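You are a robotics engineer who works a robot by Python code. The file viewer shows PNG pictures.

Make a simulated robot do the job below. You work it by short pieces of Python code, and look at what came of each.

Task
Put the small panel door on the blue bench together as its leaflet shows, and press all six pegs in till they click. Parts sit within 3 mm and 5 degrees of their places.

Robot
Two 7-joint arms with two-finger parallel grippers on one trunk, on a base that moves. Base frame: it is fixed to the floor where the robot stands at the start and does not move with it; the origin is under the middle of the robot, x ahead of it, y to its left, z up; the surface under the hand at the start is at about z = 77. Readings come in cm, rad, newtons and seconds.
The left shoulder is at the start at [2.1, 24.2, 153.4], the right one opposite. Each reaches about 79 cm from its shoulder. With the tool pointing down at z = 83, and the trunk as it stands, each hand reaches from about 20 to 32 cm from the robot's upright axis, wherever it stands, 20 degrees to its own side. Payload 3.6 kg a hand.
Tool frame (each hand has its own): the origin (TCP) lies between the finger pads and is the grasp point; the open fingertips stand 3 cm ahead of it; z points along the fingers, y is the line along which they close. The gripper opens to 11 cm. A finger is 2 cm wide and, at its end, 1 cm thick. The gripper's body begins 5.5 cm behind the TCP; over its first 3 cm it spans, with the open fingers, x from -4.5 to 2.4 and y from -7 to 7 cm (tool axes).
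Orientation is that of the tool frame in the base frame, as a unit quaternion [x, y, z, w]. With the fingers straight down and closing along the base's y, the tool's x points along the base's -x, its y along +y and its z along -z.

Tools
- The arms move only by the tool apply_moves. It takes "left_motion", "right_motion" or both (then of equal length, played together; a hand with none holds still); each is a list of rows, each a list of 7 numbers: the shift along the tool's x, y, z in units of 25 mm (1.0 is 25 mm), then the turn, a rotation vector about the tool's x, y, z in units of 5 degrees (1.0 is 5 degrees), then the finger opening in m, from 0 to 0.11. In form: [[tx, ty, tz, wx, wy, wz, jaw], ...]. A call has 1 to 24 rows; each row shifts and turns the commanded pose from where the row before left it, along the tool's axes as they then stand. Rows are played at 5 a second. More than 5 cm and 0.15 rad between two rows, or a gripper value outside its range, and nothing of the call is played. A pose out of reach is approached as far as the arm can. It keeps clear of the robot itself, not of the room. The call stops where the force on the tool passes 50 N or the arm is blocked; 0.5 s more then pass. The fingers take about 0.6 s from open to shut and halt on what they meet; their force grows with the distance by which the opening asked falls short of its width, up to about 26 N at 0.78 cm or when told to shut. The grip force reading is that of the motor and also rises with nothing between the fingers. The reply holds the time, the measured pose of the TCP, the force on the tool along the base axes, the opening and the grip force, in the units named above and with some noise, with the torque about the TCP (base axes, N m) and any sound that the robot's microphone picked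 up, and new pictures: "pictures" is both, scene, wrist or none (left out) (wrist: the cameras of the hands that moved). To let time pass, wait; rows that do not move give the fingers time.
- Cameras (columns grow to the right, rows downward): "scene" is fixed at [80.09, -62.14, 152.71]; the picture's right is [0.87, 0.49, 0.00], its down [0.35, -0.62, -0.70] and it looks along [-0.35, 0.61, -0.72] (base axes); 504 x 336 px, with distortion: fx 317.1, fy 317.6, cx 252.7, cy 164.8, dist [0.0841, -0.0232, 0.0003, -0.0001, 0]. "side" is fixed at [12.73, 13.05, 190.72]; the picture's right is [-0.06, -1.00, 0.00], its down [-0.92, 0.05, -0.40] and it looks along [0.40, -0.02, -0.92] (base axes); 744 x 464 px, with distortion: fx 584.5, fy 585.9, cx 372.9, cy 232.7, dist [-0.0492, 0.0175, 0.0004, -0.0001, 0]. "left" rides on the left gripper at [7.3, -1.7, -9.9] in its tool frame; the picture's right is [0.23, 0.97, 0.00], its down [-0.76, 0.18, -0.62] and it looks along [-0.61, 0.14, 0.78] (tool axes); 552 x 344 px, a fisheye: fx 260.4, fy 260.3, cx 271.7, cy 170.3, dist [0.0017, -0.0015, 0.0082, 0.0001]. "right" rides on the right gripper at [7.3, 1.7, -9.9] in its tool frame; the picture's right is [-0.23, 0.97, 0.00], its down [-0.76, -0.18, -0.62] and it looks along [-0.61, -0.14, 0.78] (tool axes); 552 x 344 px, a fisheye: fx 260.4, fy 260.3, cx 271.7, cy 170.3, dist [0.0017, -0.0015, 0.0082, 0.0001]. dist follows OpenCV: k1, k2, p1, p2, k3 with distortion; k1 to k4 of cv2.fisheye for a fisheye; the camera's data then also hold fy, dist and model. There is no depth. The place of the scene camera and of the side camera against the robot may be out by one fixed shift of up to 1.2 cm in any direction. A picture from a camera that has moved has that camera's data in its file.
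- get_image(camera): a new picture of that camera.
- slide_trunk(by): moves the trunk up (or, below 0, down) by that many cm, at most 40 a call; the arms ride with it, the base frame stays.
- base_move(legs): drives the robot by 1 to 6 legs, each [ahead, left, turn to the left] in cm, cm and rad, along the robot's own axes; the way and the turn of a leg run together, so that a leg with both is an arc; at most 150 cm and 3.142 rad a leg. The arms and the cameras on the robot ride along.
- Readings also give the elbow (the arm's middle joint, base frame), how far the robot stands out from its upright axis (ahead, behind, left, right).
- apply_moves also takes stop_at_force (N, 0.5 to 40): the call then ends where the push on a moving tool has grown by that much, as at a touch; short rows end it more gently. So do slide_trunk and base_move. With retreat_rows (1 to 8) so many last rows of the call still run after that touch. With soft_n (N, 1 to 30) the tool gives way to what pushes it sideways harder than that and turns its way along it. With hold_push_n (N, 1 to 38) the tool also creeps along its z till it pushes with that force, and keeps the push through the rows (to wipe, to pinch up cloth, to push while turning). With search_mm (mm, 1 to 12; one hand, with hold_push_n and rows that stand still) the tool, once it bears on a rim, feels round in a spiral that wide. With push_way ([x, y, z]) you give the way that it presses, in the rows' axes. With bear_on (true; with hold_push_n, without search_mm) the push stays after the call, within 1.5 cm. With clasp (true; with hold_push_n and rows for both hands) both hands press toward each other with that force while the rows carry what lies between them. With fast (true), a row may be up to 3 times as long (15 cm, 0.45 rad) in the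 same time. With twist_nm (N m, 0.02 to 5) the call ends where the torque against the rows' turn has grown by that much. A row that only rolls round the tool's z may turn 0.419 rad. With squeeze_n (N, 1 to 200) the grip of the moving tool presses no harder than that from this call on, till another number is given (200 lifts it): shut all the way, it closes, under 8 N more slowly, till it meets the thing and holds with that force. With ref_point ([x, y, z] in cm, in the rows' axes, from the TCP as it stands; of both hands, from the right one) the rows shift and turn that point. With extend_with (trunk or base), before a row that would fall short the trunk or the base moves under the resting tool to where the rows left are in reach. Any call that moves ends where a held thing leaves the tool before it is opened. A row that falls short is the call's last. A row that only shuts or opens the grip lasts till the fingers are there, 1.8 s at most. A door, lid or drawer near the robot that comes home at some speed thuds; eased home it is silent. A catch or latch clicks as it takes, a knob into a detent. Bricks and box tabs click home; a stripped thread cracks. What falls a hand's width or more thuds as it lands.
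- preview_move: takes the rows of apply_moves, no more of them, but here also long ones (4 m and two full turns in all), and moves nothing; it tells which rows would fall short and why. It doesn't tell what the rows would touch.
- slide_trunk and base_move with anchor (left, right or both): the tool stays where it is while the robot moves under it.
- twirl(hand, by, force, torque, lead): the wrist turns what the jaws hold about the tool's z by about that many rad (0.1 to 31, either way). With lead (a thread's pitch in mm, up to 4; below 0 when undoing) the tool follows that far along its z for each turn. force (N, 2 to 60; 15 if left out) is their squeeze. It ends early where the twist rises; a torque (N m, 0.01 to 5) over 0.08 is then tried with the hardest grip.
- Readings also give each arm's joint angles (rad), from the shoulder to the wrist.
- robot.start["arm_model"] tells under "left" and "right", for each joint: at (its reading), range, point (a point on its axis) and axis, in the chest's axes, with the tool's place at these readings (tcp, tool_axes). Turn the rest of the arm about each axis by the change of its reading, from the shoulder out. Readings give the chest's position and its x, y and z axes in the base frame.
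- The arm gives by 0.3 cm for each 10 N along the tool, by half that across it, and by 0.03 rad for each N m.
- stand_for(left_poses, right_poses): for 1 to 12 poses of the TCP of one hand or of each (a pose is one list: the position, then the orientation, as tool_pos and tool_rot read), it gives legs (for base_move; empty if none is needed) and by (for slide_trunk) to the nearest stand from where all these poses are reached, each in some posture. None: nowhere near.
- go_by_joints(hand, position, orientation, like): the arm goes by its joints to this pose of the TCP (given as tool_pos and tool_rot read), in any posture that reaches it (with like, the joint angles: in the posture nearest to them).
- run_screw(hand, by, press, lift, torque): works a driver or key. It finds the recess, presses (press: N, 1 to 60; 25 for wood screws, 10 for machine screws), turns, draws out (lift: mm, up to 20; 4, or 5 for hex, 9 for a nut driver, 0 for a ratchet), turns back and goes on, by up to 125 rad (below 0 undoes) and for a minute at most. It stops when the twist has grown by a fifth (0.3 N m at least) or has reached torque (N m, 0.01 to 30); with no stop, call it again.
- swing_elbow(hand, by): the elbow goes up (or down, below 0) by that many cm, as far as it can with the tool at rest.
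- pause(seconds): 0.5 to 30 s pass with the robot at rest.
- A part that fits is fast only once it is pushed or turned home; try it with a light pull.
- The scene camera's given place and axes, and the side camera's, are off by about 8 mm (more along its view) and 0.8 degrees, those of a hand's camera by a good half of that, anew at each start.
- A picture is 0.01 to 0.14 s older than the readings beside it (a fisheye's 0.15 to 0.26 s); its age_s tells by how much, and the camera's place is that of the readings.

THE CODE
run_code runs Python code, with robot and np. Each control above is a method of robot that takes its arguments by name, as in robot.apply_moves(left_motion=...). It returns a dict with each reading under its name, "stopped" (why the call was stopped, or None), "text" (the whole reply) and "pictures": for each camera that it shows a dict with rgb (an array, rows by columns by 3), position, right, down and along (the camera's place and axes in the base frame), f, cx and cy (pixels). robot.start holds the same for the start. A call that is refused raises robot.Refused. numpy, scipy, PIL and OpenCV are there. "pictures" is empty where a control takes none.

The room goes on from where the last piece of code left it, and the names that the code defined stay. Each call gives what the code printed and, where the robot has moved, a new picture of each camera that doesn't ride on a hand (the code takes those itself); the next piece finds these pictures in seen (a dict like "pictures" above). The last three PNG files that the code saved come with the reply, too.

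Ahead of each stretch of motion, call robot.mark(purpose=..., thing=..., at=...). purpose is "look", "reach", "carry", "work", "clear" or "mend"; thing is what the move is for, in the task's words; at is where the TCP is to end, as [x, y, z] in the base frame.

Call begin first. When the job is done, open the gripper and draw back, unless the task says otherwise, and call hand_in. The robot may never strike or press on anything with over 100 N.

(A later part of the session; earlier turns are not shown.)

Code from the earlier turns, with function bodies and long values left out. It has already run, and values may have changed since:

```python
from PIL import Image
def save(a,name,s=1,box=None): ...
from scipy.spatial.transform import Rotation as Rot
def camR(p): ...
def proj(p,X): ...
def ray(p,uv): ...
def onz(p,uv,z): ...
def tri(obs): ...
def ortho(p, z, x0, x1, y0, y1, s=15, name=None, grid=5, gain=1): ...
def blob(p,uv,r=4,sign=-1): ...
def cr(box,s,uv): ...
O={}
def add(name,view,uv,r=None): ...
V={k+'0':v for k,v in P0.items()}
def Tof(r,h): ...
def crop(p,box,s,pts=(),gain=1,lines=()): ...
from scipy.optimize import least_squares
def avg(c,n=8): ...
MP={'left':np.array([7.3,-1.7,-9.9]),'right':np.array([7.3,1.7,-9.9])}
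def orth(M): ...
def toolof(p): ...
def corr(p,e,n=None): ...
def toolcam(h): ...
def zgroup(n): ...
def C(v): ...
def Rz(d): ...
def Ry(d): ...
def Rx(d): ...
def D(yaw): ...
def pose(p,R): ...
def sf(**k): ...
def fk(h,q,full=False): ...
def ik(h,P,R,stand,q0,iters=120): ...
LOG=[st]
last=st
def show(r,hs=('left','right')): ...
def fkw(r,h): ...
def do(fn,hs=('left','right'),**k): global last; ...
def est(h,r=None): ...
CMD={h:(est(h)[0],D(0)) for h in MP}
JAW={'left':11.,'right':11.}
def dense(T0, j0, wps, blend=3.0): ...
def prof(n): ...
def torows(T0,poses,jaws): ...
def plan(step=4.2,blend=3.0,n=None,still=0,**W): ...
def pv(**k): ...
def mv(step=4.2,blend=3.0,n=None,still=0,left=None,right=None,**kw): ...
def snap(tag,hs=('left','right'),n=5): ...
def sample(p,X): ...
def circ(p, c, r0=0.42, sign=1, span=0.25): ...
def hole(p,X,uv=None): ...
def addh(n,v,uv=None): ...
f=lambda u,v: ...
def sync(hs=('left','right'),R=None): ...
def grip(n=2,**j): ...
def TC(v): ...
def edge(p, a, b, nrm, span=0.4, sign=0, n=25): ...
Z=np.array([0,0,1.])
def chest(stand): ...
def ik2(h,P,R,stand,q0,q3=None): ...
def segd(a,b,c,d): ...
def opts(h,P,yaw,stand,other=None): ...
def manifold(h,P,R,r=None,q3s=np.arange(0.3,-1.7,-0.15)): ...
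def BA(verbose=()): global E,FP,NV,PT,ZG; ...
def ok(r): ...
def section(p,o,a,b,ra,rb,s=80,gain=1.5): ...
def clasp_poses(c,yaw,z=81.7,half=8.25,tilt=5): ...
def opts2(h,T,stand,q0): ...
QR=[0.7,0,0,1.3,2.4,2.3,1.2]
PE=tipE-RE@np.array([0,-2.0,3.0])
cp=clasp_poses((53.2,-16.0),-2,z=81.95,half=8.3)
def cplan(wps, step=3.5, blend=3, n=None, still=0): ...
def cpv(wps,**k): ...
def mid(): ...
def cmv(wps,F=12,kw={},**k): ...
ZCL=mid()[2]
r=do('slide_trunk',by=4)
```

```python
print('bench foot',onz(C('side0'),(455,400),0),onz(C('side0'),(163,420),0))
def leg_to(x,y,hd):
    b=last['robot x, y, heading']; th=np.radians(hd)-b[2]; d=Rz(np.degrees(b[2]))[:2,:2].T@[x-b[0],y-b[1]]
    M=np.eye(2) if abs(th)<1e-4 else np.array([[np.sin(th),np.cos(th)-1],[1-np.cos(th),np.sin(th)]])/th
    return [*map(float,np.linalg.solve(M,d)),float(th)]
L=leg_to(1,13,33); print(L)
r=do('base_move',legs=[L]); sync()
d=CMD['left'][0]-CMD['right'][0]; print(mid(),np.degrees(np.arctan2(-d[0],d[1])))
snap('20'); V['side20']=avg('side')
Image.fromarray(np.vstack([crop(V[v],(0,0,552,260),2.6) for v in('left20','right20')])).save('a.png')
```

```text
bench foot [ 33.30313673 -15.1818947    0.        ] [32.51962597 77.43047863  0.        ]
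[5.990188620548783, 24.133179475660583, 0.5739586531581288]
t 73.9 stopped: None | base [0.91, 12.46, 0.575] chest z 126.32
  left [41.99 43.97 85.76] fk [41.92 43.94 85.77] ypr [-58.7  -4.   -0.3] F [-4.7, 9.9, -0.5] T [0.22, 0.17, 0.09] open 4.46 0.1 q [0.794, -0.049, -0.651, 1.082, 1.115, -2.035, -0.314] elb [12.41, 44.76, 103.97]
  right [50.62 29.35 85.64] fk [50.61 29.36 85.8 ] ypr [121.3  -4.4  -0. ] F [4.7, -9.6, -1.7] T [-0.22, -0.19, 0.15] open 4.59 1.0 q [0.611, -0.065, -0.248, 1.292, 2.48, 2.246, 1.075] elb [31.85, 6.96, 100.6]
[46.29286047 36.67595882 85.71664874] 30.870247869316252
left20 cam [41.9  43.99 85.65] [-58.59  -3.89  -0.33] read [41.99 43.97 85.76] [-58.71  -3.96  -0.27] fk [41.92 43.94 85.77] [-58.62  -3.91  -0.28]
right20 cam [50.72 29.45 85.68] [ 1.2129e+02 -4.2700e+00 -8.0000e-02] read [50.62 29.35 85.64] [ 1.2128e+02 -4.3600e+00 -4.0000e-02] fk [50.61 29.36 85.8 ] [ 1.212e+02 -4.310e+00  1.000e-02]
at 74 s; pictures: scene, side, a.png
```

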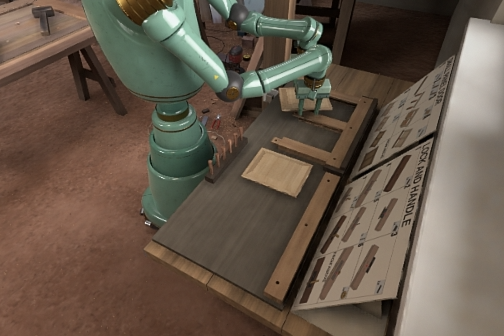

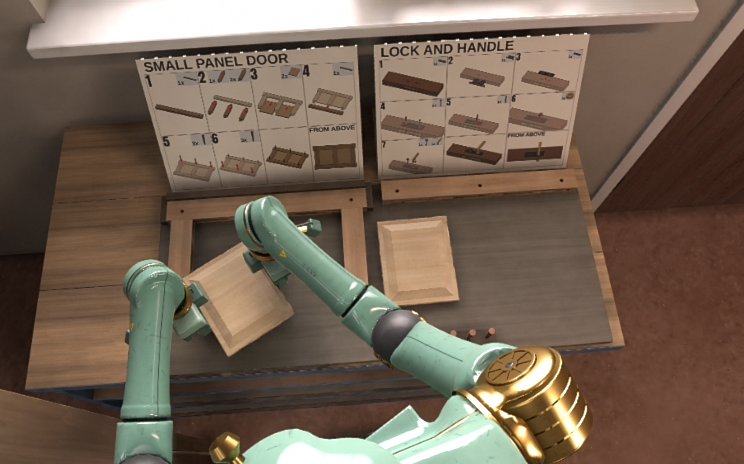

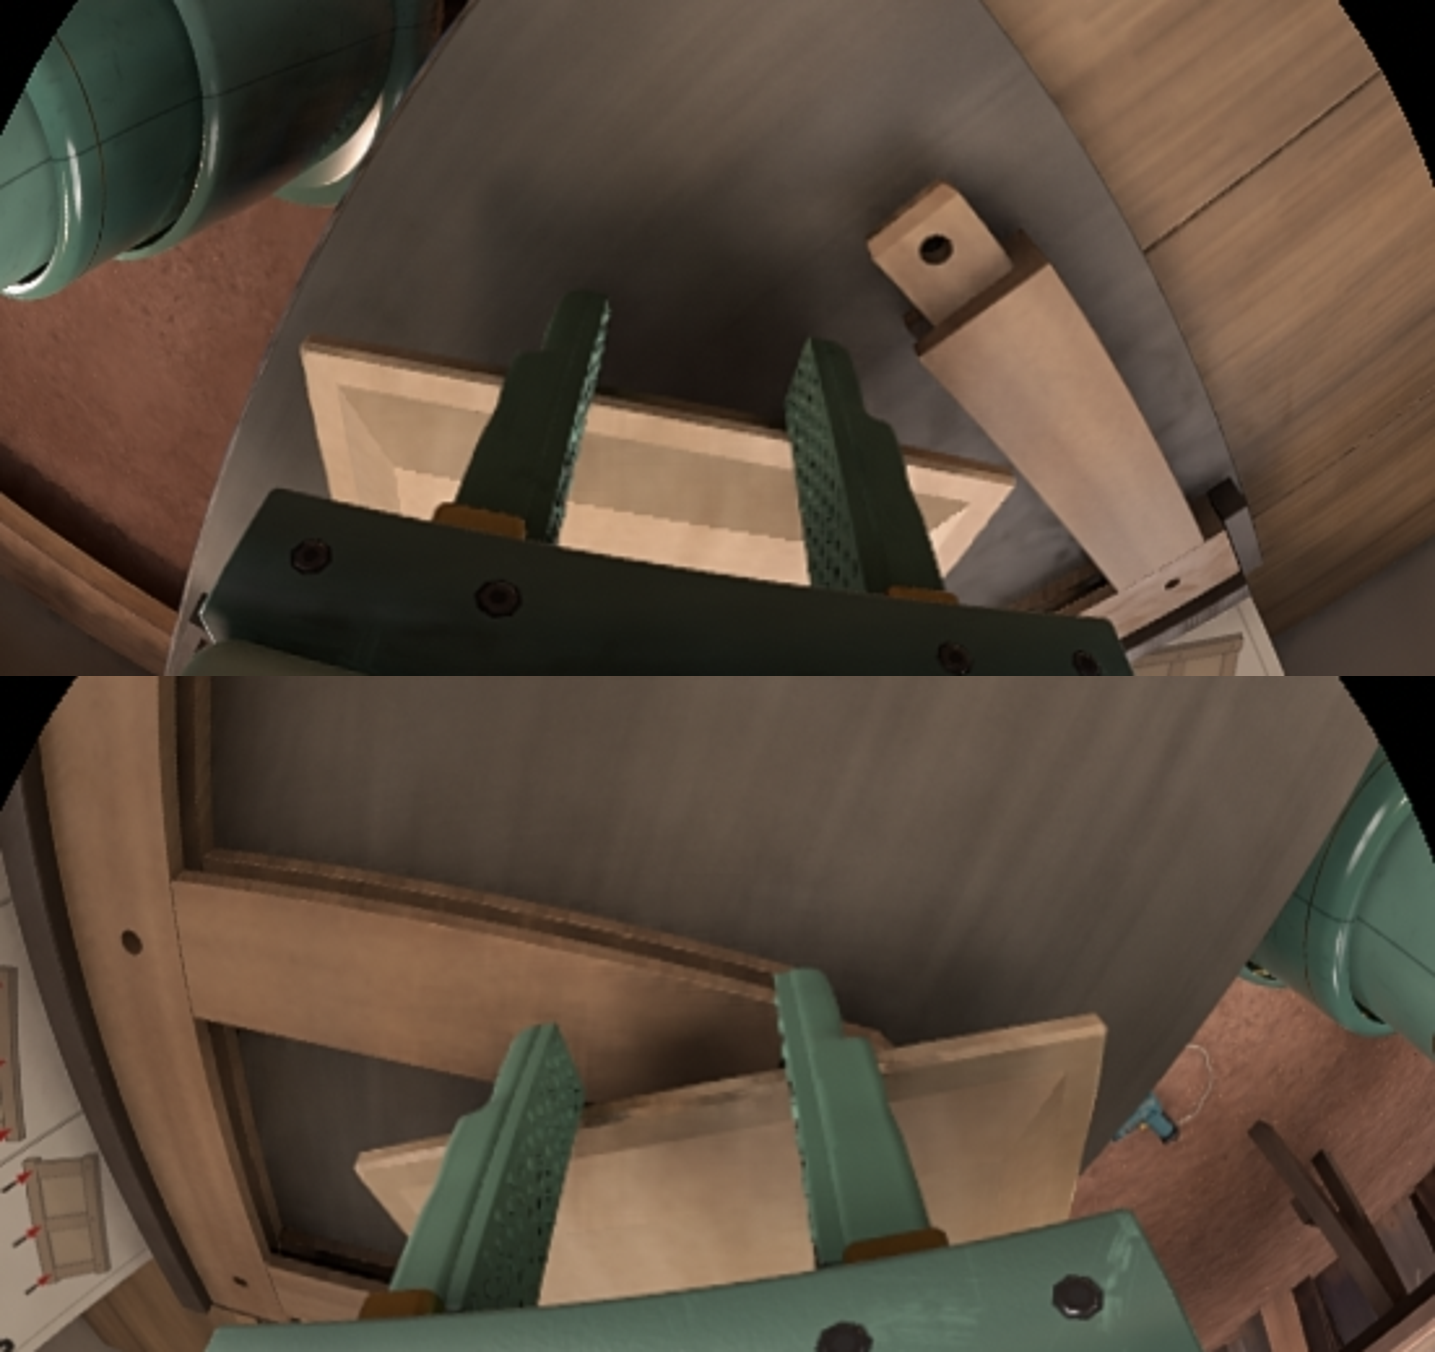

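```python
WC=[([35.0,39.9,85.2],-30.4),([34.6,39.98,ZCL+0.45],-30.4)]
r=cpv(WC,blend=2)
if r['text'].startswith('every'):
    r=cmv(WC,blend=2,step=2.6,still=2)
    snap('21'); V['side21']=avg('side')
    Image.fromarray(np.vstack([crop(V[v],(0,0,552,260),2.6) for v in('left21','right21')])).save('a.png')
    Image.fromarray(np.hstack([ortho(C('left21'),80.0,24,52,41,54,50,None,grid=1,gain=1.2),ortho(C('right21'),80.0,24,52,26,39,50,None,grid=1,gain=1.2)])).save('b.png')
```

```text
8 every row is in reach
t 75.8 stopped: stopped in row 7 (right hand): the arm was blocked (upper arm on the robot's body); the commanded pose is now the measured one | base [0.91, 12.45, 0.575] chest z 126.26
  left [37.08 47.07 85.4 ] fk [37.04 47.05 85.45] ypr [-78.5  -4.1   0.2] F [-0.4, 0.0, 0.5] T [-0.02, 0.01, 0.04] open 4.46 0.0 q [0.7, 0.112, -0.653, 1.309, 1.253, -2.145, -0.592] elb [8.0, 47.74, 102.2]
  right [40.74 30.34 85.77] fk [40.68 30.35 85.72] ypr [101.4  -4.3  -0.2] F [-0.1, 0.2, 0.4] T [0.0, 0.03, -0.02] open 4.56 0.0 q [0.365, -0.187, -0.33, 1.597, 2.218, 2.379, 1.408] elb [24.26, 6.56, 97.65]
   left joints allow a turn about the tool's z of : [2.443, -2.793]
   right joints allow a turn about the tool's z of : [0.0, -4.887]
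   the right upper arm leant on something, up to 50 N : 
   hardest press of base, trunk or arm so far : 46 N
   stops so far : 1
   stopped in row 7 (right hand) : the arm was blocked (upper arm on the robot's body); the commanded pose is now the measured one
mid [38.88 38.73 85.56] wanted [34.6  39.98 82.29] span 17.12 yaw 12.39 dz -0.25
left21 cam [37.02 47.17 85.44] [-78.48  -3.93   0.2 ] read [37.08 47.07 85.4 ] [-78.47  -4.1    0.24] fk [37.04 47.05 85.45] [-78.58  -3.96   0.26]
right21 cam [40.74 30.44 85.57] [101.45  -4.26  -0.18] read [40.74 30.34 85.77] [101.38  -4.3   -0.18] fk [40.68 30.35 85.72] [101.41  -4.29  -0.19]
at 76 s; hardest press of base, trunk or arm so far: 46 N; pictures: scene, side, a.png, b.png
```

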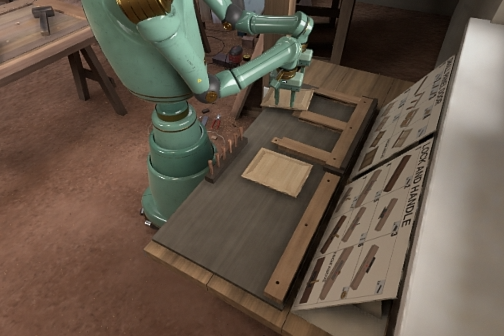

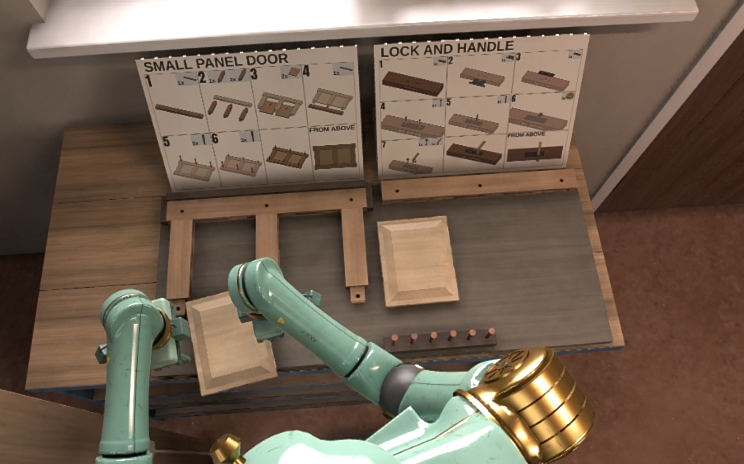

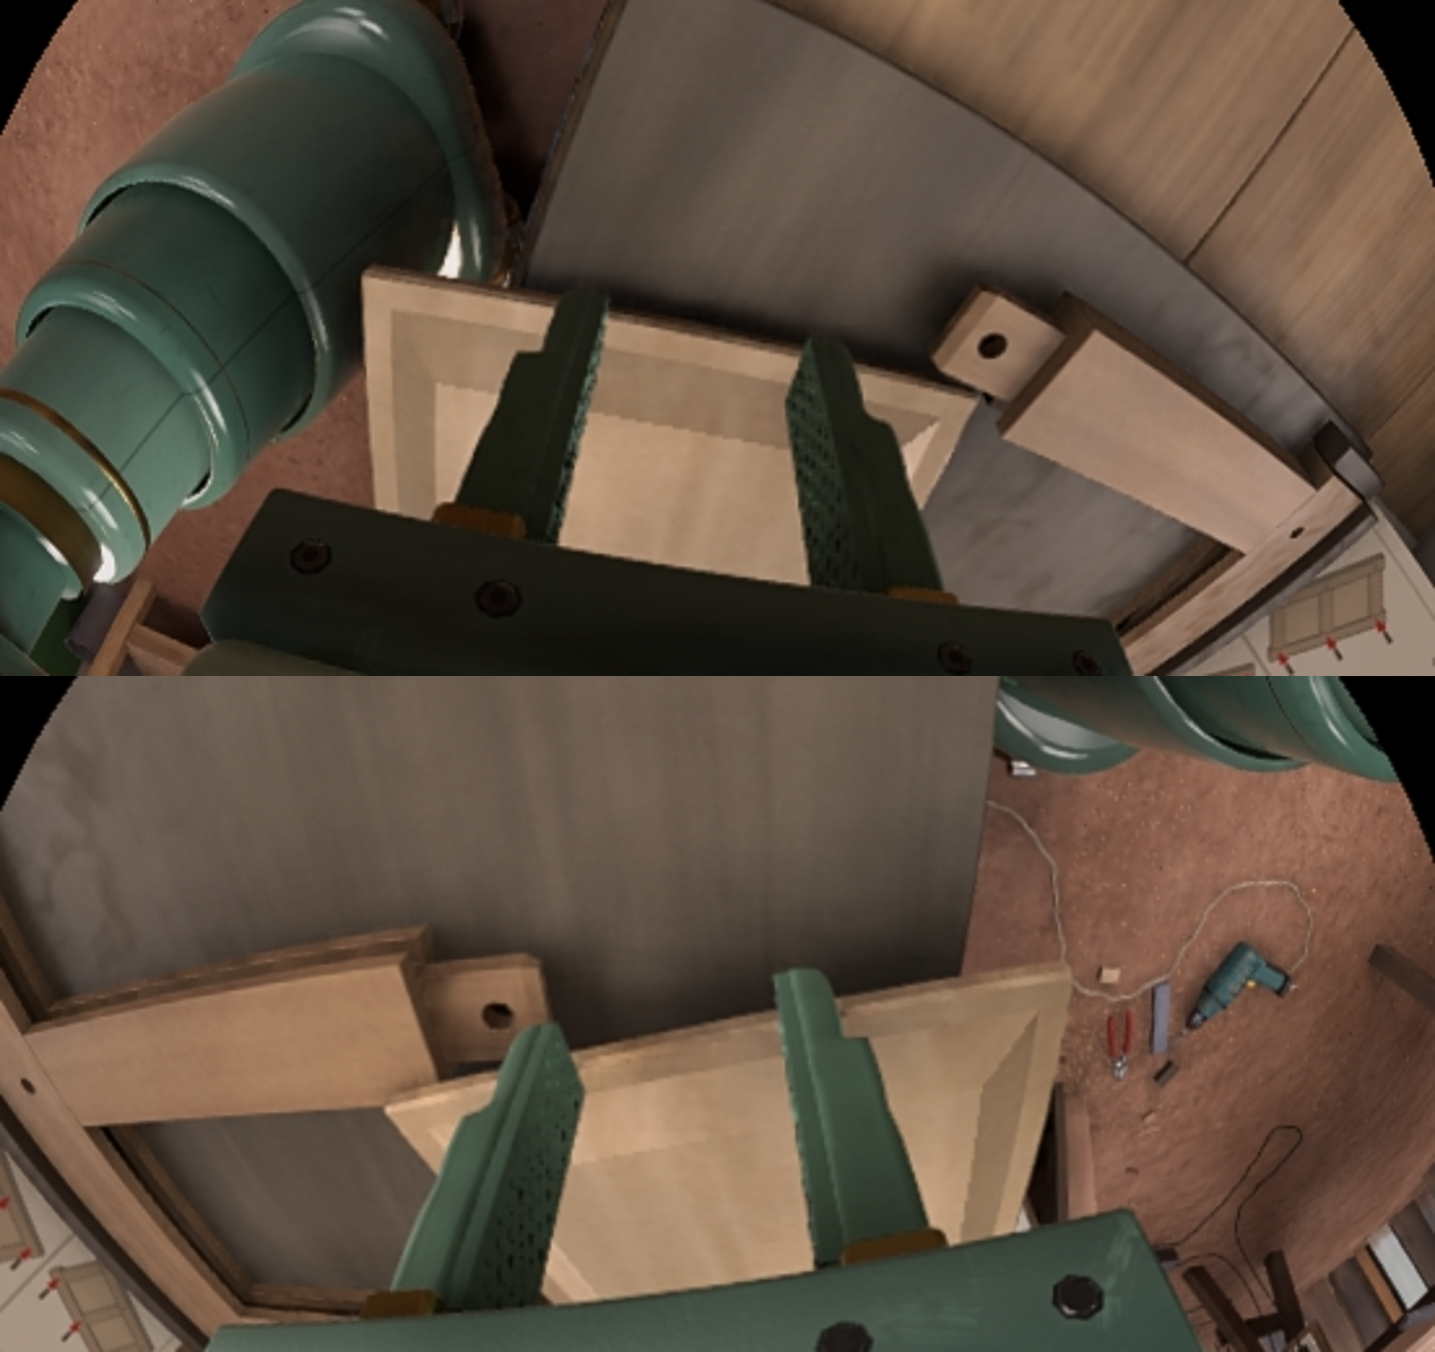

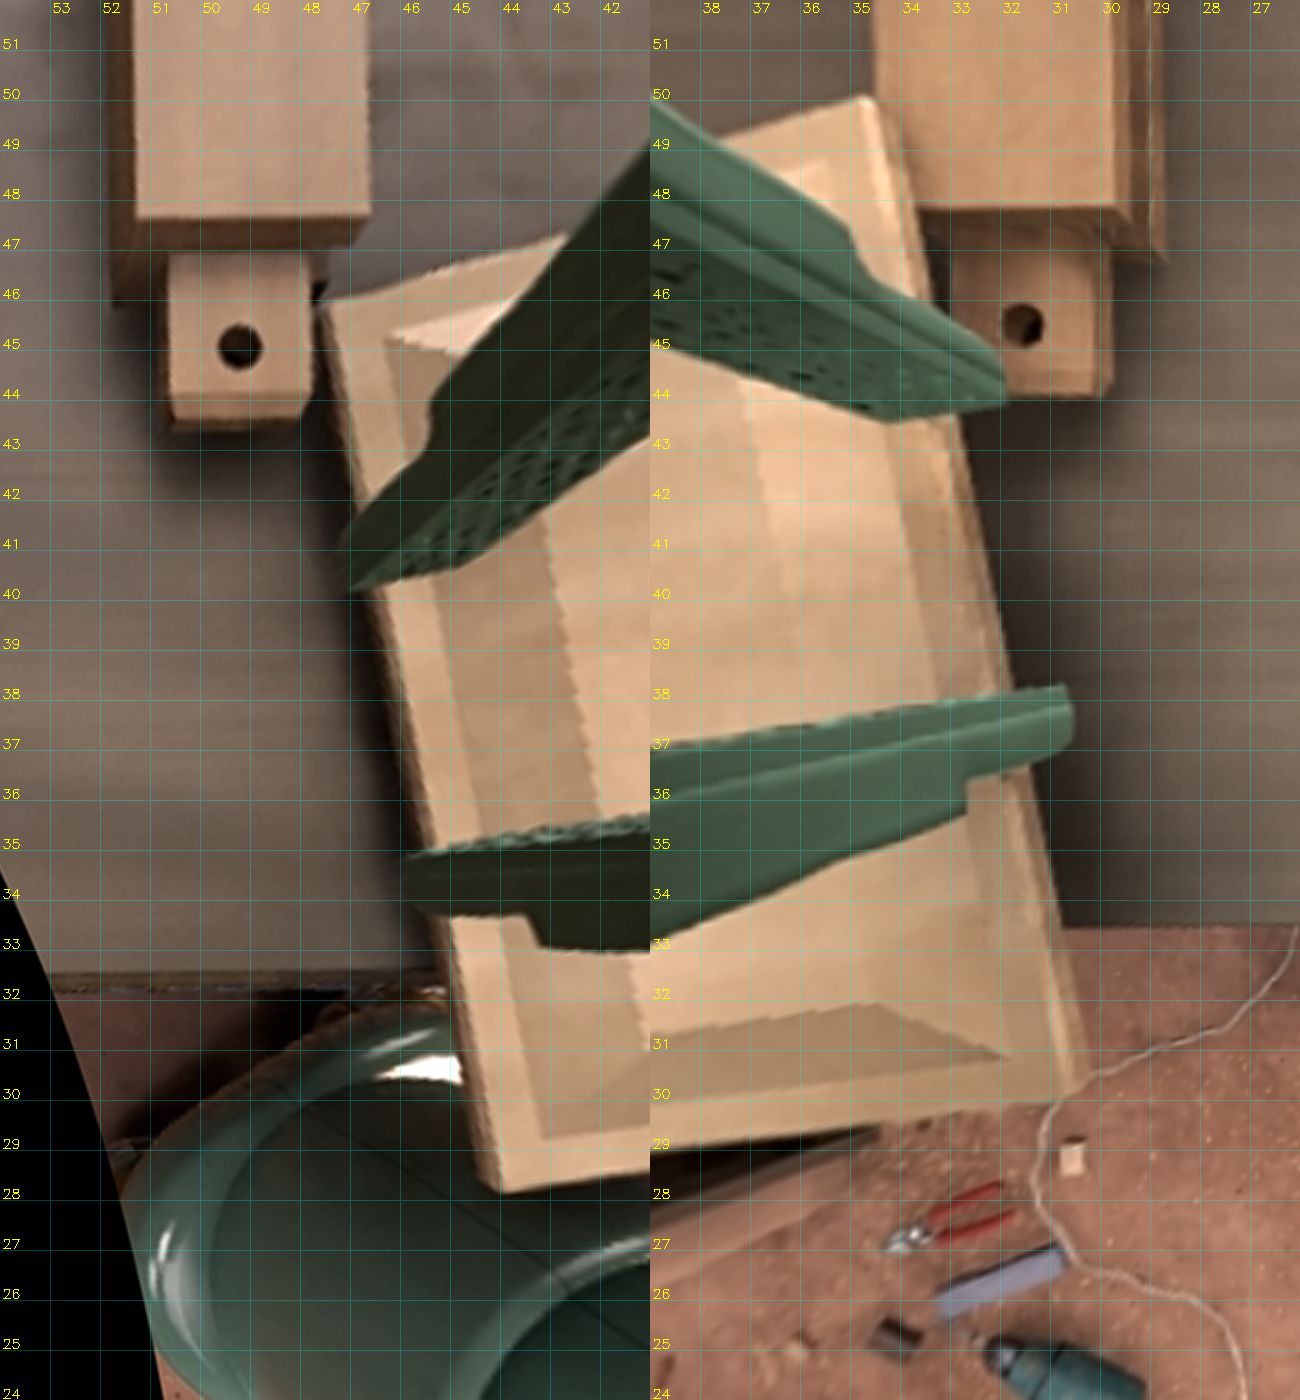

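```python
V['scene21']=avg('scene')
def elc(r,h): return orth(np.array(r['chest axes']).T).T@(np.array(r[h+'_elbow'])-r['chest position'])
print('elbow at contact',elc(last,'right').round(1))
def standof(r): b=r['robot x, y, heading']; return (b[0],b[1],np.degrees(b[2]),r['chest position'][2])
def sim(h,T1,r=None,q=None,T0=None,n=8,stand=None):
    r=r or last; q=np.array(r[h+'_joint angles'] if q is None else q); T0=T0 or est(h,r); rv=Rot.from_matrix(T0[1].T@T1[1]).as_rotvec()
    for s in np.arange(1,n+1)/n:
        q,e,(sh,el,wr),ec=ik2(h,T0[0]+s*(T1[0]-T0[0]),T0[1]@Rot.from_rotvec(s*rv).as_matrix(),stand or standof(r),q)
    print(h,q.round(2),round(e,2),el.round(1),ec.round(1)); return q
sim('right',est('right'),LOG[-2]); print(last['right_joint angles'])
manifold('right',*est('right'),q3s=np.arange(-0.3,-1.0,-0.1))
cp=clasp_poses((34.6,40),0.9); opts2('right',cp['right'],standof(last),QR)
Image.fromarray(crop(V['side21'],(150,260,310,410),9,gain=1.2)).save('a.png')
Image.fromarray(crop(V['scene21'],(245,70,345,135),14,gain=1.4)).save('b.png')
for n in ['tR','hR','hL']: print(n,(blob(V['side21'],O[n]['side9'],4)-O[n]['side9']).round(2))
print(onz(C('left21'),hole(C('left21'),PT['hL'])[0],ZG[1]),onz(C('left20'),hole(C('left20'),PT['hL'])[0],ZG[1]),PT['hL'])
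print(onz(C('right21'),hole(C('right21'),PT['hM'])[0],ZG[1]),PT['hM'])
for n,v in [('tL','left20'),('tL','left21'),('tM','right20'),('tM','right21'),('tL','right20')]: print(n,v,(onz(C(v),hole(C(v),PT[n])[0],ZG[0])-PT[n]).round(2))
```

```text
elbow at contact [ 15.7 -17.6 -27.3]
right [ 0.37 -0.17 -0.35  1.59  2.25  2.38  1.43] 0.0 [24.4  6.3 97.6] [ 15.7 -18.  -27.5]
[0.365, -0.187, -0.33, 1.597, 2.218, 2.379, 1.408]
   [ 0.36 -0.21 -0.3   1.59  2.19  2.38  1.38] 0.01 [23.4  7.  97.7] [ 15.2 -16.8 -27.4]
   [ 0.39 -0.12 -0.4   1.59  2.32  2.38  1.49] 0.0 [25.7  5.4 97.5] [ 16.3 -19.4 -27.4]
   [ 0.44 -0.03 -0.5   1.59  2.46  2.35  1.62] 0.0 [28.   4.  97.8] [ 17.5 -21.8 -27.1]
   [ 0.49  0.05 -0.6   1.59  2.61  2.31  1.75] 0.0 [30.3  2.8 98.3] [ 18.7 -24.1 -26.5]
   [ 0.54  0.12 -0.7   1.59  2.76  2.25  1.88] 0.0 [32.5  1.8 99.1] [ 19.9 -26.1 -25.6]
   [ 0.6   0.19 -0.8   1.59  2.84  2.18  2.01] 2.18 [ 34.6   1.1 100.1] [ 21.2 -27.9 -24.4]
   [ 0.67  0.24 -0.9   1.6   2.84  2.12  2.13] 6.89 [ 36.6   0.5 101.3] [ 22.4 -29.5 -23.1]
right [34.7 31.6 81.7] (0.91, 12.45, np.float64(32.94507322002233), 126.26)
      [ 0.18 -0.35 -0.3   1.58  2.16  2.12  1.7 ] [17.  8. 98.] [ 10. -13. -28.]
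      [ 0.26 -0.16 -0.5   1.58  2.38  2.16  1.89] [21.  5. 96.] [ 12. -18. -29.]
      [ 0.37  0.   -0.7   1.58  2.62  2.13  2.12] [26.  2. 97.] [ 15. -22. -28.]
tR [ 0.03 -0.02]
hR [0.06 0.04]
hL [ 0.19 -0.13]
[45.04395697 49.20027813 80.01159983] [45.22669225 49.06571007 80.01159983] [45.17305467 48.98004075 80.0116663 ]
[45.49327109 31.53666564 80.01159983] [45.52283998 31.30869758 80.01159983]
tL left20 [0.02 0.1  0.  ]
tL left21 [-0.12  0.23  0.  ]
tM right20 [-0.16  0.09  0.  ]
tM right21 [0.39 0.29 0.  ]
tL right20 [-0.22 -0.13  0.  ]
at 76 s; hardest press of base, trunk or arm so far: 46 N; pictures: a.png, b.png
```

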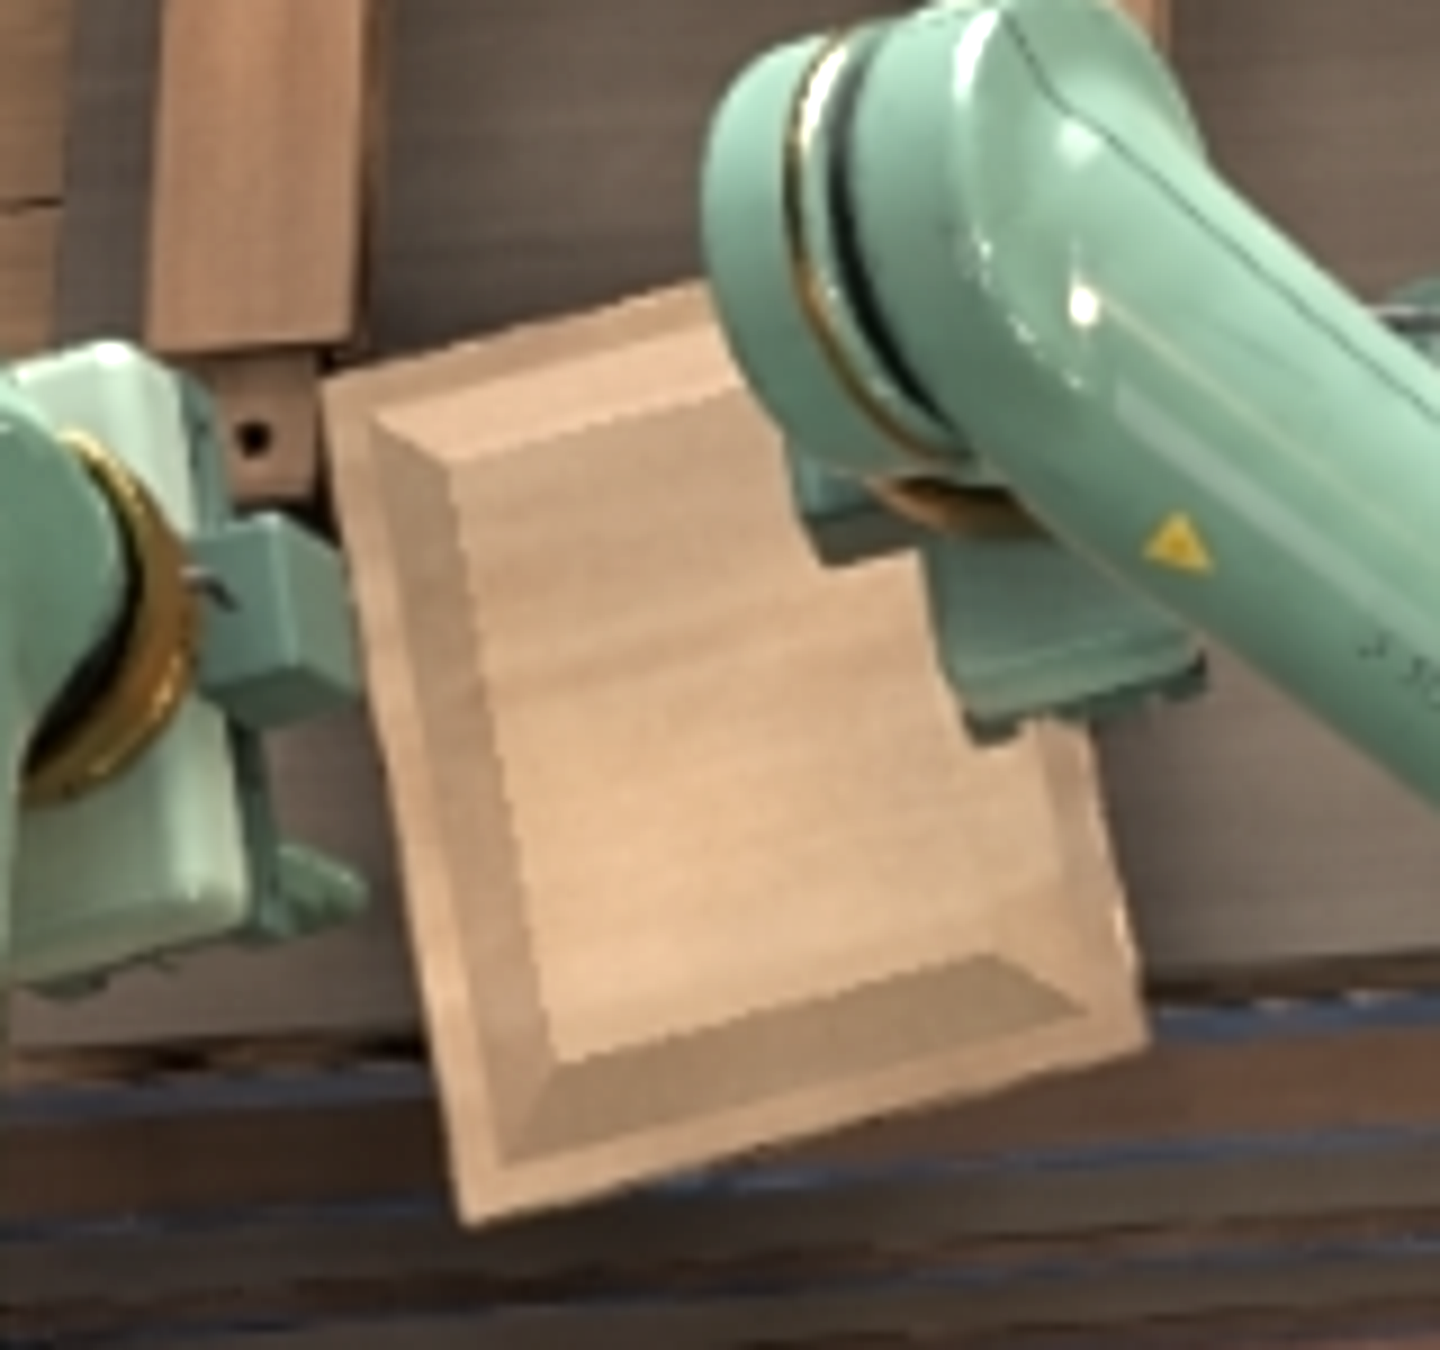

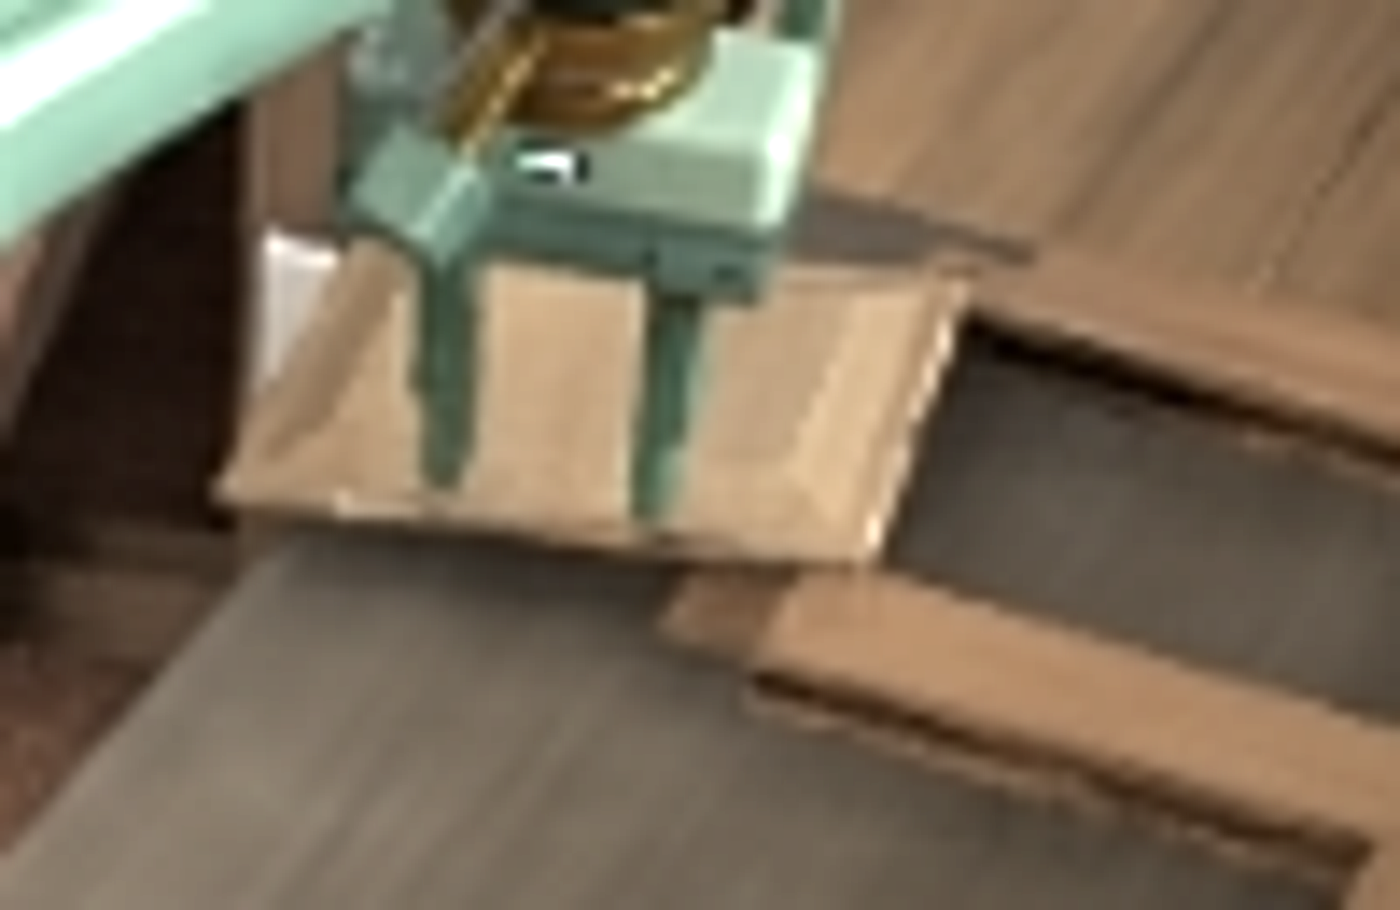

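```python
sd=lambda u,v:(C('side21'),cr((150,260),9,(u,v))); sc=lambda u,v:(C('scene21'),cr((245,70),14,(u,v)))
K={}
for n,o in dict(FL=[(C('left21'),f(979,399)),sd(324,383)],NL=[(C('left21'),f(363,277)),sd(468,1224)],NR=[(C('right21'),f(1070,968)),sd(1147,1045),sc(216,490)],FR=[(C('right21'),f(386,1108)),sc(872,558)]).items():
    K[n]=o; print(n,tri(o))
PL=dict(FL=[9.12,7.25,0.2],NL=[-9.12,7.25,0.2],NR=[-9.12,-7.25,0.2],FR=[9.12,-7.25,0.2])
def fitpanel(K,x0):
    s=least_squares(lambda x:np.concatenate([proj(p,x[:3]+Rot.from_euler('ZYX',x[3:],degrees=True).apply(PL[n]))-uv for n,o in K.items() for p,uv in o]),x0)
    print(s.x.round(2),s.fun.round(1)); return s.x
xp=fitpanel(K,[38.5,38.8,80.2,12,0,-6])
Rp=Rot.from_euler('ZYX',xp[3:],degrees=True).as_matrix(); print(xp[:3]+Rp@[0,7.3,0],xp[:3]-Rp@[0,7.3,0])
robot.mark(purpose='mend',thing='first panel',at=[40.3,30.3,83])
r=do('swing_elbow',hand='right',by=1.5); print(elc(r,'right'))
```

```text
FL (array([46.26313432, 47.42564811, 79.81388461]), [array([1.9, 0.4]), array([0.4, 0.7])])
NL (array([28.1191654 , 43.56074873, 79.60433389]), [array([0.7, 0.6]), array([-0.2,  0.4])])
NR (array([30.88201674, 29.54830231, 80.25140677]), [array([-4. , -9.3]), array([-1.2,  0.5]), array([-0. , -1.3])])
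FR (array([48.88932255, 33.24849533, 81.44462347]), [array([ 0.3, -1.1]), array([ 0.1, -0.2])])
[38.53 38.48 80.42 11.76 -0.74 -6.04] [-0.2  0.5  0.2  1.8  0.4  0.  -1.1  0.3  0.1 -1.3 -2.2 -1.3  0.4 -3.4
  0.1 -0.1  0.2 -0.3]
[37.05705444 45.58680201 79.64719387] [39.99560757 31.36845507 81.18456688]
t 76.8 stopped: None | base [0.91, 12.45, 0.575] chest z 126.36
  left [37.12 47.09 85.36] fk [37.04 47.03 85.5 ] ypr [-78.5  -4.    0.2] F [0.7, 0.2, -0.8] T [-0.05, 0.04, 0.01] open 4.46 0.1 q [0.7, 0.113, -0.651, 1.307, 1.253, -2.143, -0.593] elb [7.77, 47.47, 101.93]
  right [40.76 30.37 85.76] fk [40.64 30.29 85.8 ] ypr [ 1.012e+02 -4.200e+00 -1.000e-01] F [-0.9, 0.7, -0.3] T [0.01, 0.01, 0.01] open 4.56 0.1 q [0.517, 0.093, -0.665, 1.597, 2.697, 2.271, 1.836] elb [31.68, 2.04, 98.66]
   the right upper arm leant on something, up to 31 N : 
   hardest press of base, trunk or arm so far : 46 N
   stops so far : 1
[ 19.38512736 -25.32976532 -26.08127155]
at 77 s; hardest press of base, trunk or arm so far: 46 N; pictures: scene, side
```

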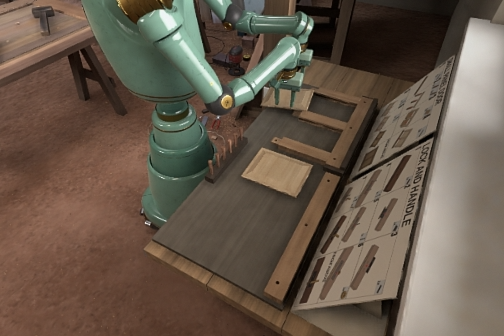

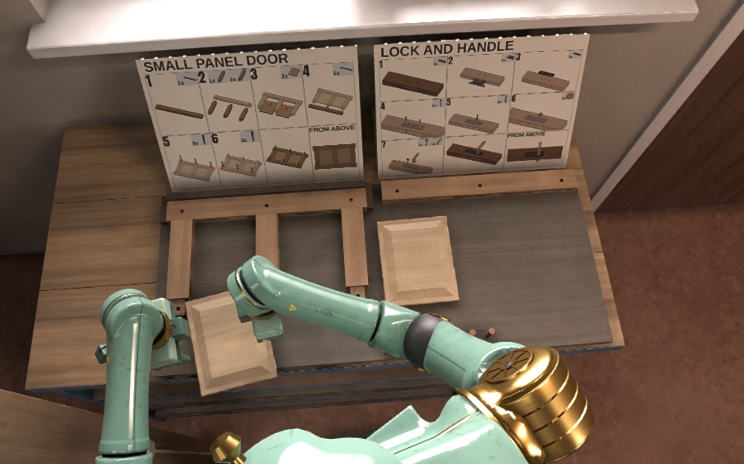

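```python
def cplan(wps,step=3.5,blend=3,n=None,still=0):
    # wps: (centre xyz, yaw change from now[, extra rise of the right hand])
    c0=mid()
    ps,qs,js=dense((c0,np.eye(3)),0,[(w[0],Rz(w[1]),w[2] if len(w)>2 else 0) for w in wps],blend); L=(len(ps)-1)*0.1
    if n is None:
        n=1
        while np.diff(np.r_[0,prof(n)]).max()*L>step: n+=1
    s=np.r_[prof(n),np.ones(still)]*(len(ps)-1); I=lambda a:np.array([np.interp(s,np.arange(len(a)),a[:,k]) for k in range(a.shape[1])]).T
    cs=I(ps); Rs=Rot.from_quat(I(qs)).as_matrix(); dz=I(js[:,None]*1.0)[:,0]; out={}
    for h,sg in (('left',-0.5),('right',0.5)):
        ch=cs+sg*dz[:,None]*Z
        p0,Rh=CMD[h]; tcp=[(c+R@(p0-c0),R@Rh) for c,R in zip(ch,Rs)]
        out[h]=(torows((c0,Rh),[(c,R@Rh) for c,R in zip(ch,Rs)],[JAW[h]]*len(cs)),torows(CMD[h],tcp,[JAW[h]]*len(cs)),tcp[-1])
    return out,[float(x) for x in CMD['right'][1].T@(c0-CMD['right'][0])]
def cpv(wps,**k):
    o,ref=cplan(wps,**k); r=robot.preview_move(left_motion=o['left'][1],right_motion=o['right'][1]); print(len(o['left'][1]),r['text']); good=r['text'].startswith('every')
    for h in MP:
        q=sim(h,o[h][2],T0=CMD[h]); m=q[1]-(-0.03-0.33*q[0]); print('   body margin',round(m,2)); good=good and m>0.08 and abs(q[4])<2.82 and abs(q[5])<2.82
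    return good
sync()
cp=clasp_poses((38.5,38.55),11.8,z=81.85,half=8.3+0.55)
r=mv(left=[(cp['left'][0]+2*Z,cp['left'][1]),cp['left']],right=[(cp['right'][0]+3*Z,cp['right'][1]),(cp['right'][0]+1.45*Z,)],n=7,blend=1,still=2,stop_at_force=4)
snap('22')
Image.fromarray(np.vstack([np.hstack([crop(V[h+t],(80,60,470,260),1.9) for t in('18','22')]) for h in MP])).save('a.png')
WC=[(mid()+[-0.7,-0.1,0.5],-1.5),([34.4,39.6,83.1],-10.9),([34.4,40.0,82.25],-10.9,-1.45)]
print(cpv(WC,blend=1))
```

```text
t 79.0 stopped: None | base [0.91, 12.45, 0.575] chest z 126.36
  left [36.8  47.3  81.84] fk [36.72 47.16 81.95] ypr [-78.5  -5.2  -0. ] F [0.0, 0.3, 0.0] T [0.04, -0.02, 0.03] open 4.46 0.1 q [0.682, 0.113, -0.667, 1.208, 1.175, -1.979, -0.724] elb [7.84, 47.64, 101.7]
  right [40.49 29.6  83.2 ] fk [40.3  29.63 83.33] ypr [101.8  -5.    0.2] F [0.2, -0.4, 0.1] T [-0.04, -0.01, 0.0] open 4.56 0.0 q [0.386, -0.031, -0.482, 1.569, 2.522, 2.229, 1.658] elb [27.15, 2.94, 96.84]
   left_mean force : [-0.03, -0.31, -0.19]
   right_mean force : [-0.1, -0.12, 0.41]
   left joints allow a turn about the tool's z of : [2.269, -2.967]
   right joints allow a turn about the tool's z of : [0.524, -4.887]
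   hardest press of base, trunk or arm so far : 46 N
   stops so far : 1
    left cmd [36.65 47.41 81.85] read-cmd [ 0.15 -0.11 -0.01]
    right cmd [40.35 29.69 83.3 ] read-cmd [ 0.14 -0.09 -0.1 ]
left22 cam [36.65 47.43 81.79] [-7.847e+01 -5.280e+00 -5.000e-02] read [36.8  47.3  81.84] [-7.854e+01 -5.210e+00 -3.000e-02] fk [36.72 47.16 81.95] [-7.86e+01 -5.26e+00 -2.00e-02]
right22 cam [40.32 29.63 83.16] [101.9   -4.99   0.19] read [40.49 29.6  83.2 ] [101.85  -4.99   0.22] fk [40.3  29.63 83.33] [101.92  -5.05   0.19]
4 every row is in reach
left [ 0.65  0.19 -0.67  1.29  1.24 -2.03 -0.88] 0.0 [  5.3  49.1 101.4] [ 22.6  28.3 -23.2]
   body margin 0.44
right [ 0.26 -0.13 -0.52  1.62  2.38  2.2   1.89] 0.01 [21.8  3.8 96.4] [ 12.3 -18.6 -29. ]
   body margin -0.02
False
at 79 s; hardest press of base, trunk or arm so far: 46 N; pictures: scene, side, a.png
```

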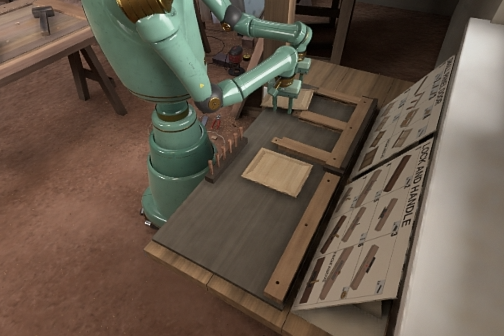

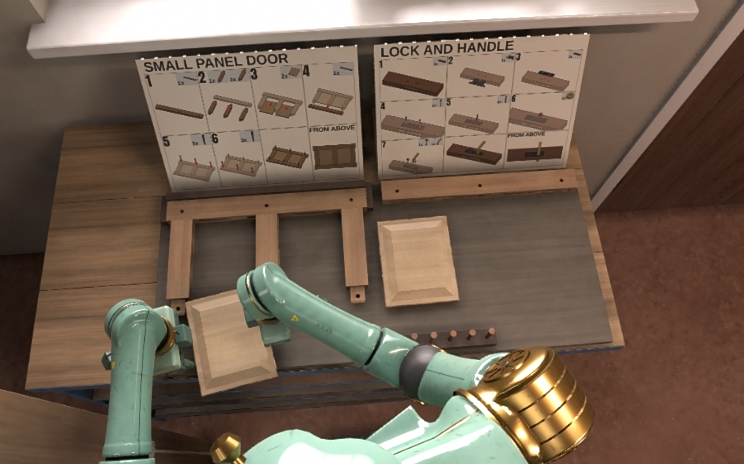

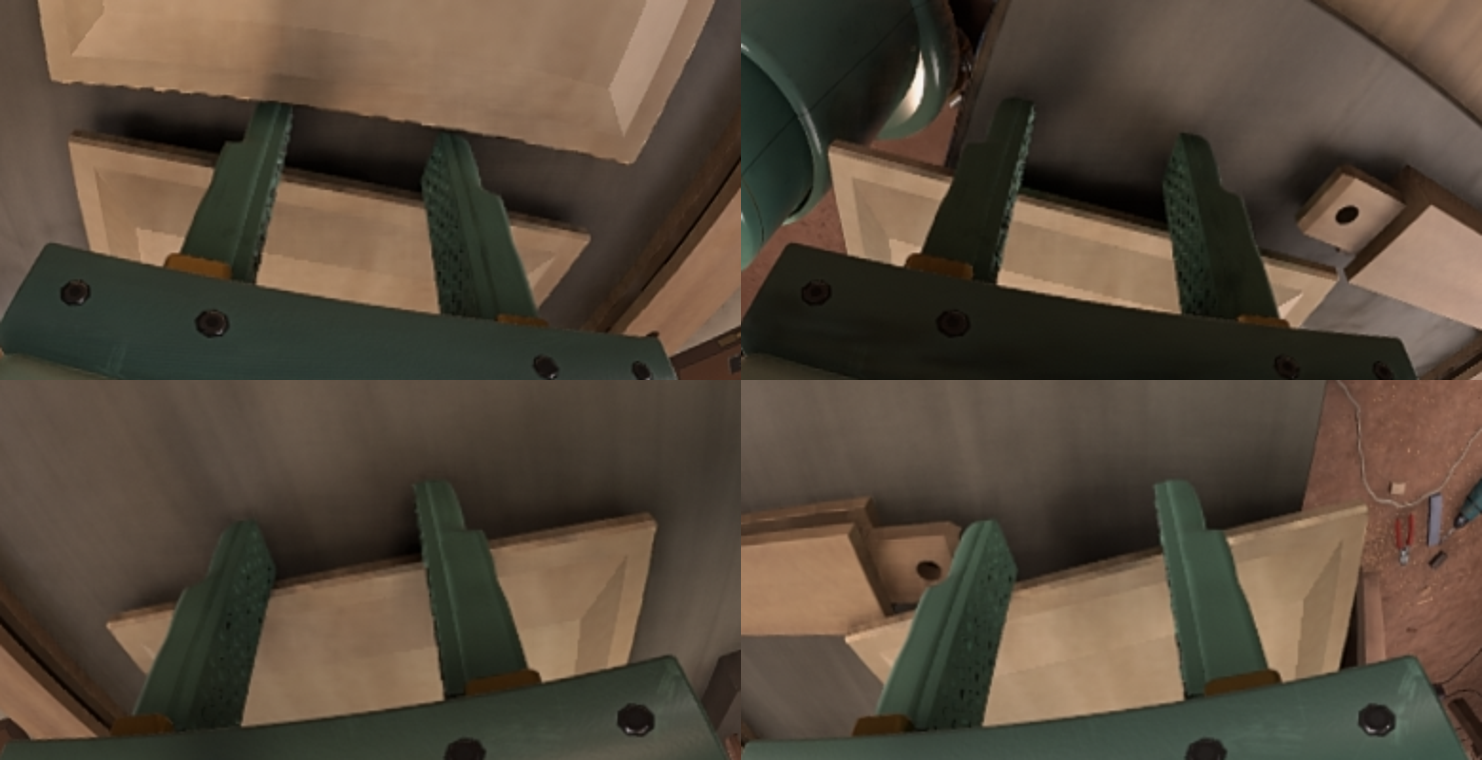

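```python
o,ref=cplan(WC,blend=1)
for s in [(0.9,12.45,40,126.3),(0.9,12.45,44,126.3),(0.9,12.45,48,126.3)]:
    print(s)
    for h in MP:
        q=np.array(last[h+'_joint angles']); s0=np.array(standof(last))
        for a in np.linspace(0,1,6)[1:]: q=ik2(h,*CMD[h],s0+a*(np.array(s)-s0),q)[0]
        print('  at start',q.round(2)); q=sim(h,o[h][2],q=q,T0=CMD[h],stand=s); print('   margin',round(q[1]+0.03+0.33*q[0],2))
    opts2('right',o['right'][2],s,QR)
```

```text
(0.9, 12.45, 40, 126.3)
  at start [ 0.78 -0.04 -0.74  1.    1.11 -1.89 -0.84]
left [ 0.75  0.05 -0.74  1.11  1.19 -1.97 -0.98] 0.0 [  5.5  47.2 102.8] [ 24.8  23.6 -21.5]
   margin 0.32
  at start [ 0.31  0.06 -0.4   1.7   2.53  2.27  1.69]
right [ 0.2  -0.05 -0.45  1.74  2.38  2.24  1.92] 0.01 [23.1  3.3 95.6] [ 10.6 -21.2 -29.9]
   margin 0.04
right [34.5 31.  82.2] (0.9, 12.45, 40, 126.3)
      [ 0.13 -0.22 -0.3   1.74  2.2   2.22  1.74] [19.  6. 96.] [  9. -17. -30.]
      [ 0.22 -0.01 -0.5   1.74  2.44  2.23  1.98] [24.  3. 96.] [ 11. -23. -30.]
      [ 0.34  0.16 -0.7   1.74  2.7   2.16  2.25] [30.  1. 97.] [ 14. -27. -29.]
(0.9, 12.45, 44, 126.3)
  at start [ 0.84 -0.13 -0.78  0.86  1.08 -1.82 -0.91]
left [ 0.8  -0.04 -0.77  0.99  1.15 -1.91 -1.05] 0.0 [  5.8  46.1 104. ] [ 25.7  20.8 -20.2]
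   margin 0.25
  at start [ 0.26  0.11 -0.35  1.76  2.53  2.29  1.7 ]
right [ 0.16 -0.02 -0.41  1.81  2.38  2.26  1.93] 0.01 [23.7  3.1 95.3] [  9.5 -22.5 -30.3]
   margin 0.07
right [34.5 31.  82.2] (0.9, 12.45, 44, 126.3)
      [ 0.11 -0.13 -0.3   1.81  2.25  2.25  1.79] [20.  5. 95.] [  8. -19. -30.]
      [ 0.2   0.08 -0.5   1.81  2.5   2.24  2.06] [27.  2. 95.] [ 11. -25. -30.]
      [ 0.32  0.25 -0.7   1.81  2.76  2.14  2.34] [32.  1. 97.] [ 14. -30. -28.]
(0.9, 12.45, 48, 126.3)
  at start [ 0.9  -0.23 -0.81  0.68  1.05 -1.73 -1.01]
left [ 0.85 -0.14 -0.81  0.85  1.12 -1.85 -1.13] 0.0 [  6.2  44.9 105.5] [ 26.3  17.8 -18.6]
   margin 0.17
  at start [ 0.21  0.15 -0.3   1.83  2.54  2.3   1.72]
right [ 0.11  0.02 -0.36  1.87  2.38  2.27  1.95] 0.01 [24.3  2.9 95. ] [  8.2 -23.7 -30.7]
   margin 0.09
right [34.5 31.  82.2] (0.9, 12.45, 48, 126.3)
      [ 0.09 -0.05 -0.3   1.87  2.31  2.27  1.87] [22.  4. 95.] [  8. -22. -31.]
      [ 0.18  0.17 -0.5   1.87  2.57  2.23  2.16] [29.  1. 96.] [ 10. -28. -30.]
      [ 0.3   0.34 -0.7   1.87  2.82  2.12  2.44] [34.  1. 97.] [ 13. -33. -28.]
at 79 s; hardest press of base, trunk or arm so far: 46 N; pictures: none, as the robot has not moved
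```

```python
robot.mark(purpose='mend',thing='first panel',at=[34.5,31.5,82.2])
r=do('base_move',legs=[[0,0,float(np.radians(11))]],anchor='both'); sync(); print(r['stands out'],elc(r,'right'))
print(cpv(WC,blend=1))
snap('23')
Image.fromarray(np.vstack([np.hstack([crop(V[h+t],(80,60,470,260),1.9) for t in('22','23')]) for h in MP])).save('a.png')
```

```text
t 81.2 stopped: None | base [0.7, 12.55, 0.77] chest z 126.26
  left [36.71 47.48 81.85] fk [36.61 47.59 81.88] ypr [-78.2  -5.    0.1] F [-1.0, 0.5, -0.7] T [-0.01, -0.01, -0.01] open 4.46 0.1 q [0.829, -0.119, -0.775, 0.88, 1.084, -1.827, -0.902] elb [7.7, 44.81, 104.87]
  right [40.2  29.61 83.23] fk [40.25 29.81 83.21] ypr [101.9  -5.4   0.3] F [-0.4, -0.4, -0.8] T [-0.03, 0.02, -0.02] open 4.56 0.1 q [0.251, 0.101, -0.342, 1.772, 2.527, 2.285, 1.688] elb [28.55, 2.39, 95.84]
   hardest press of base, trunk or arm so far : 46 N
   stops so far : 1
[56.5, 32.0, 30.1, 32.2] [ 12.2742657  -26.51415383 -29.45494947]
4 every row is in reach
left [ 0.8  -0.05 -0.78  0.98  1.15 -1.91 -1.06] 0.0 [  5.8  46.2 104.1] [ 25.8  20.6 -20. ]
   body margin 0.25
right [ 0.15 -0.02 -0.39  1.81  2.38  2.25  1.91] 0.01 [23.2  3.2 95.2] [  9.2 -22.4 -30.4]
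   body margin 0.06
False
left23 cam [36.66 47.59 81.86] [-78.16  -4.89   0.11] read [36.71 47.48 81.85] [-7.822e+01 -4.980e+00  6.000e-02] fk [36.61 47.59 81.88] [-78.13  -5.     0.23]
right23 cam [40.41 29.75 83.13] [101.87  -5.43   0.13] read [40.2  29.61 83.23] [101.93  -5.41   0.25] fk [40.25 29.81 83.21] [102.02  -5.41   0.11]
at 81 s; hardest press of base, trunk or arm so far: 46 N; pictures: scene, side, a.png
```

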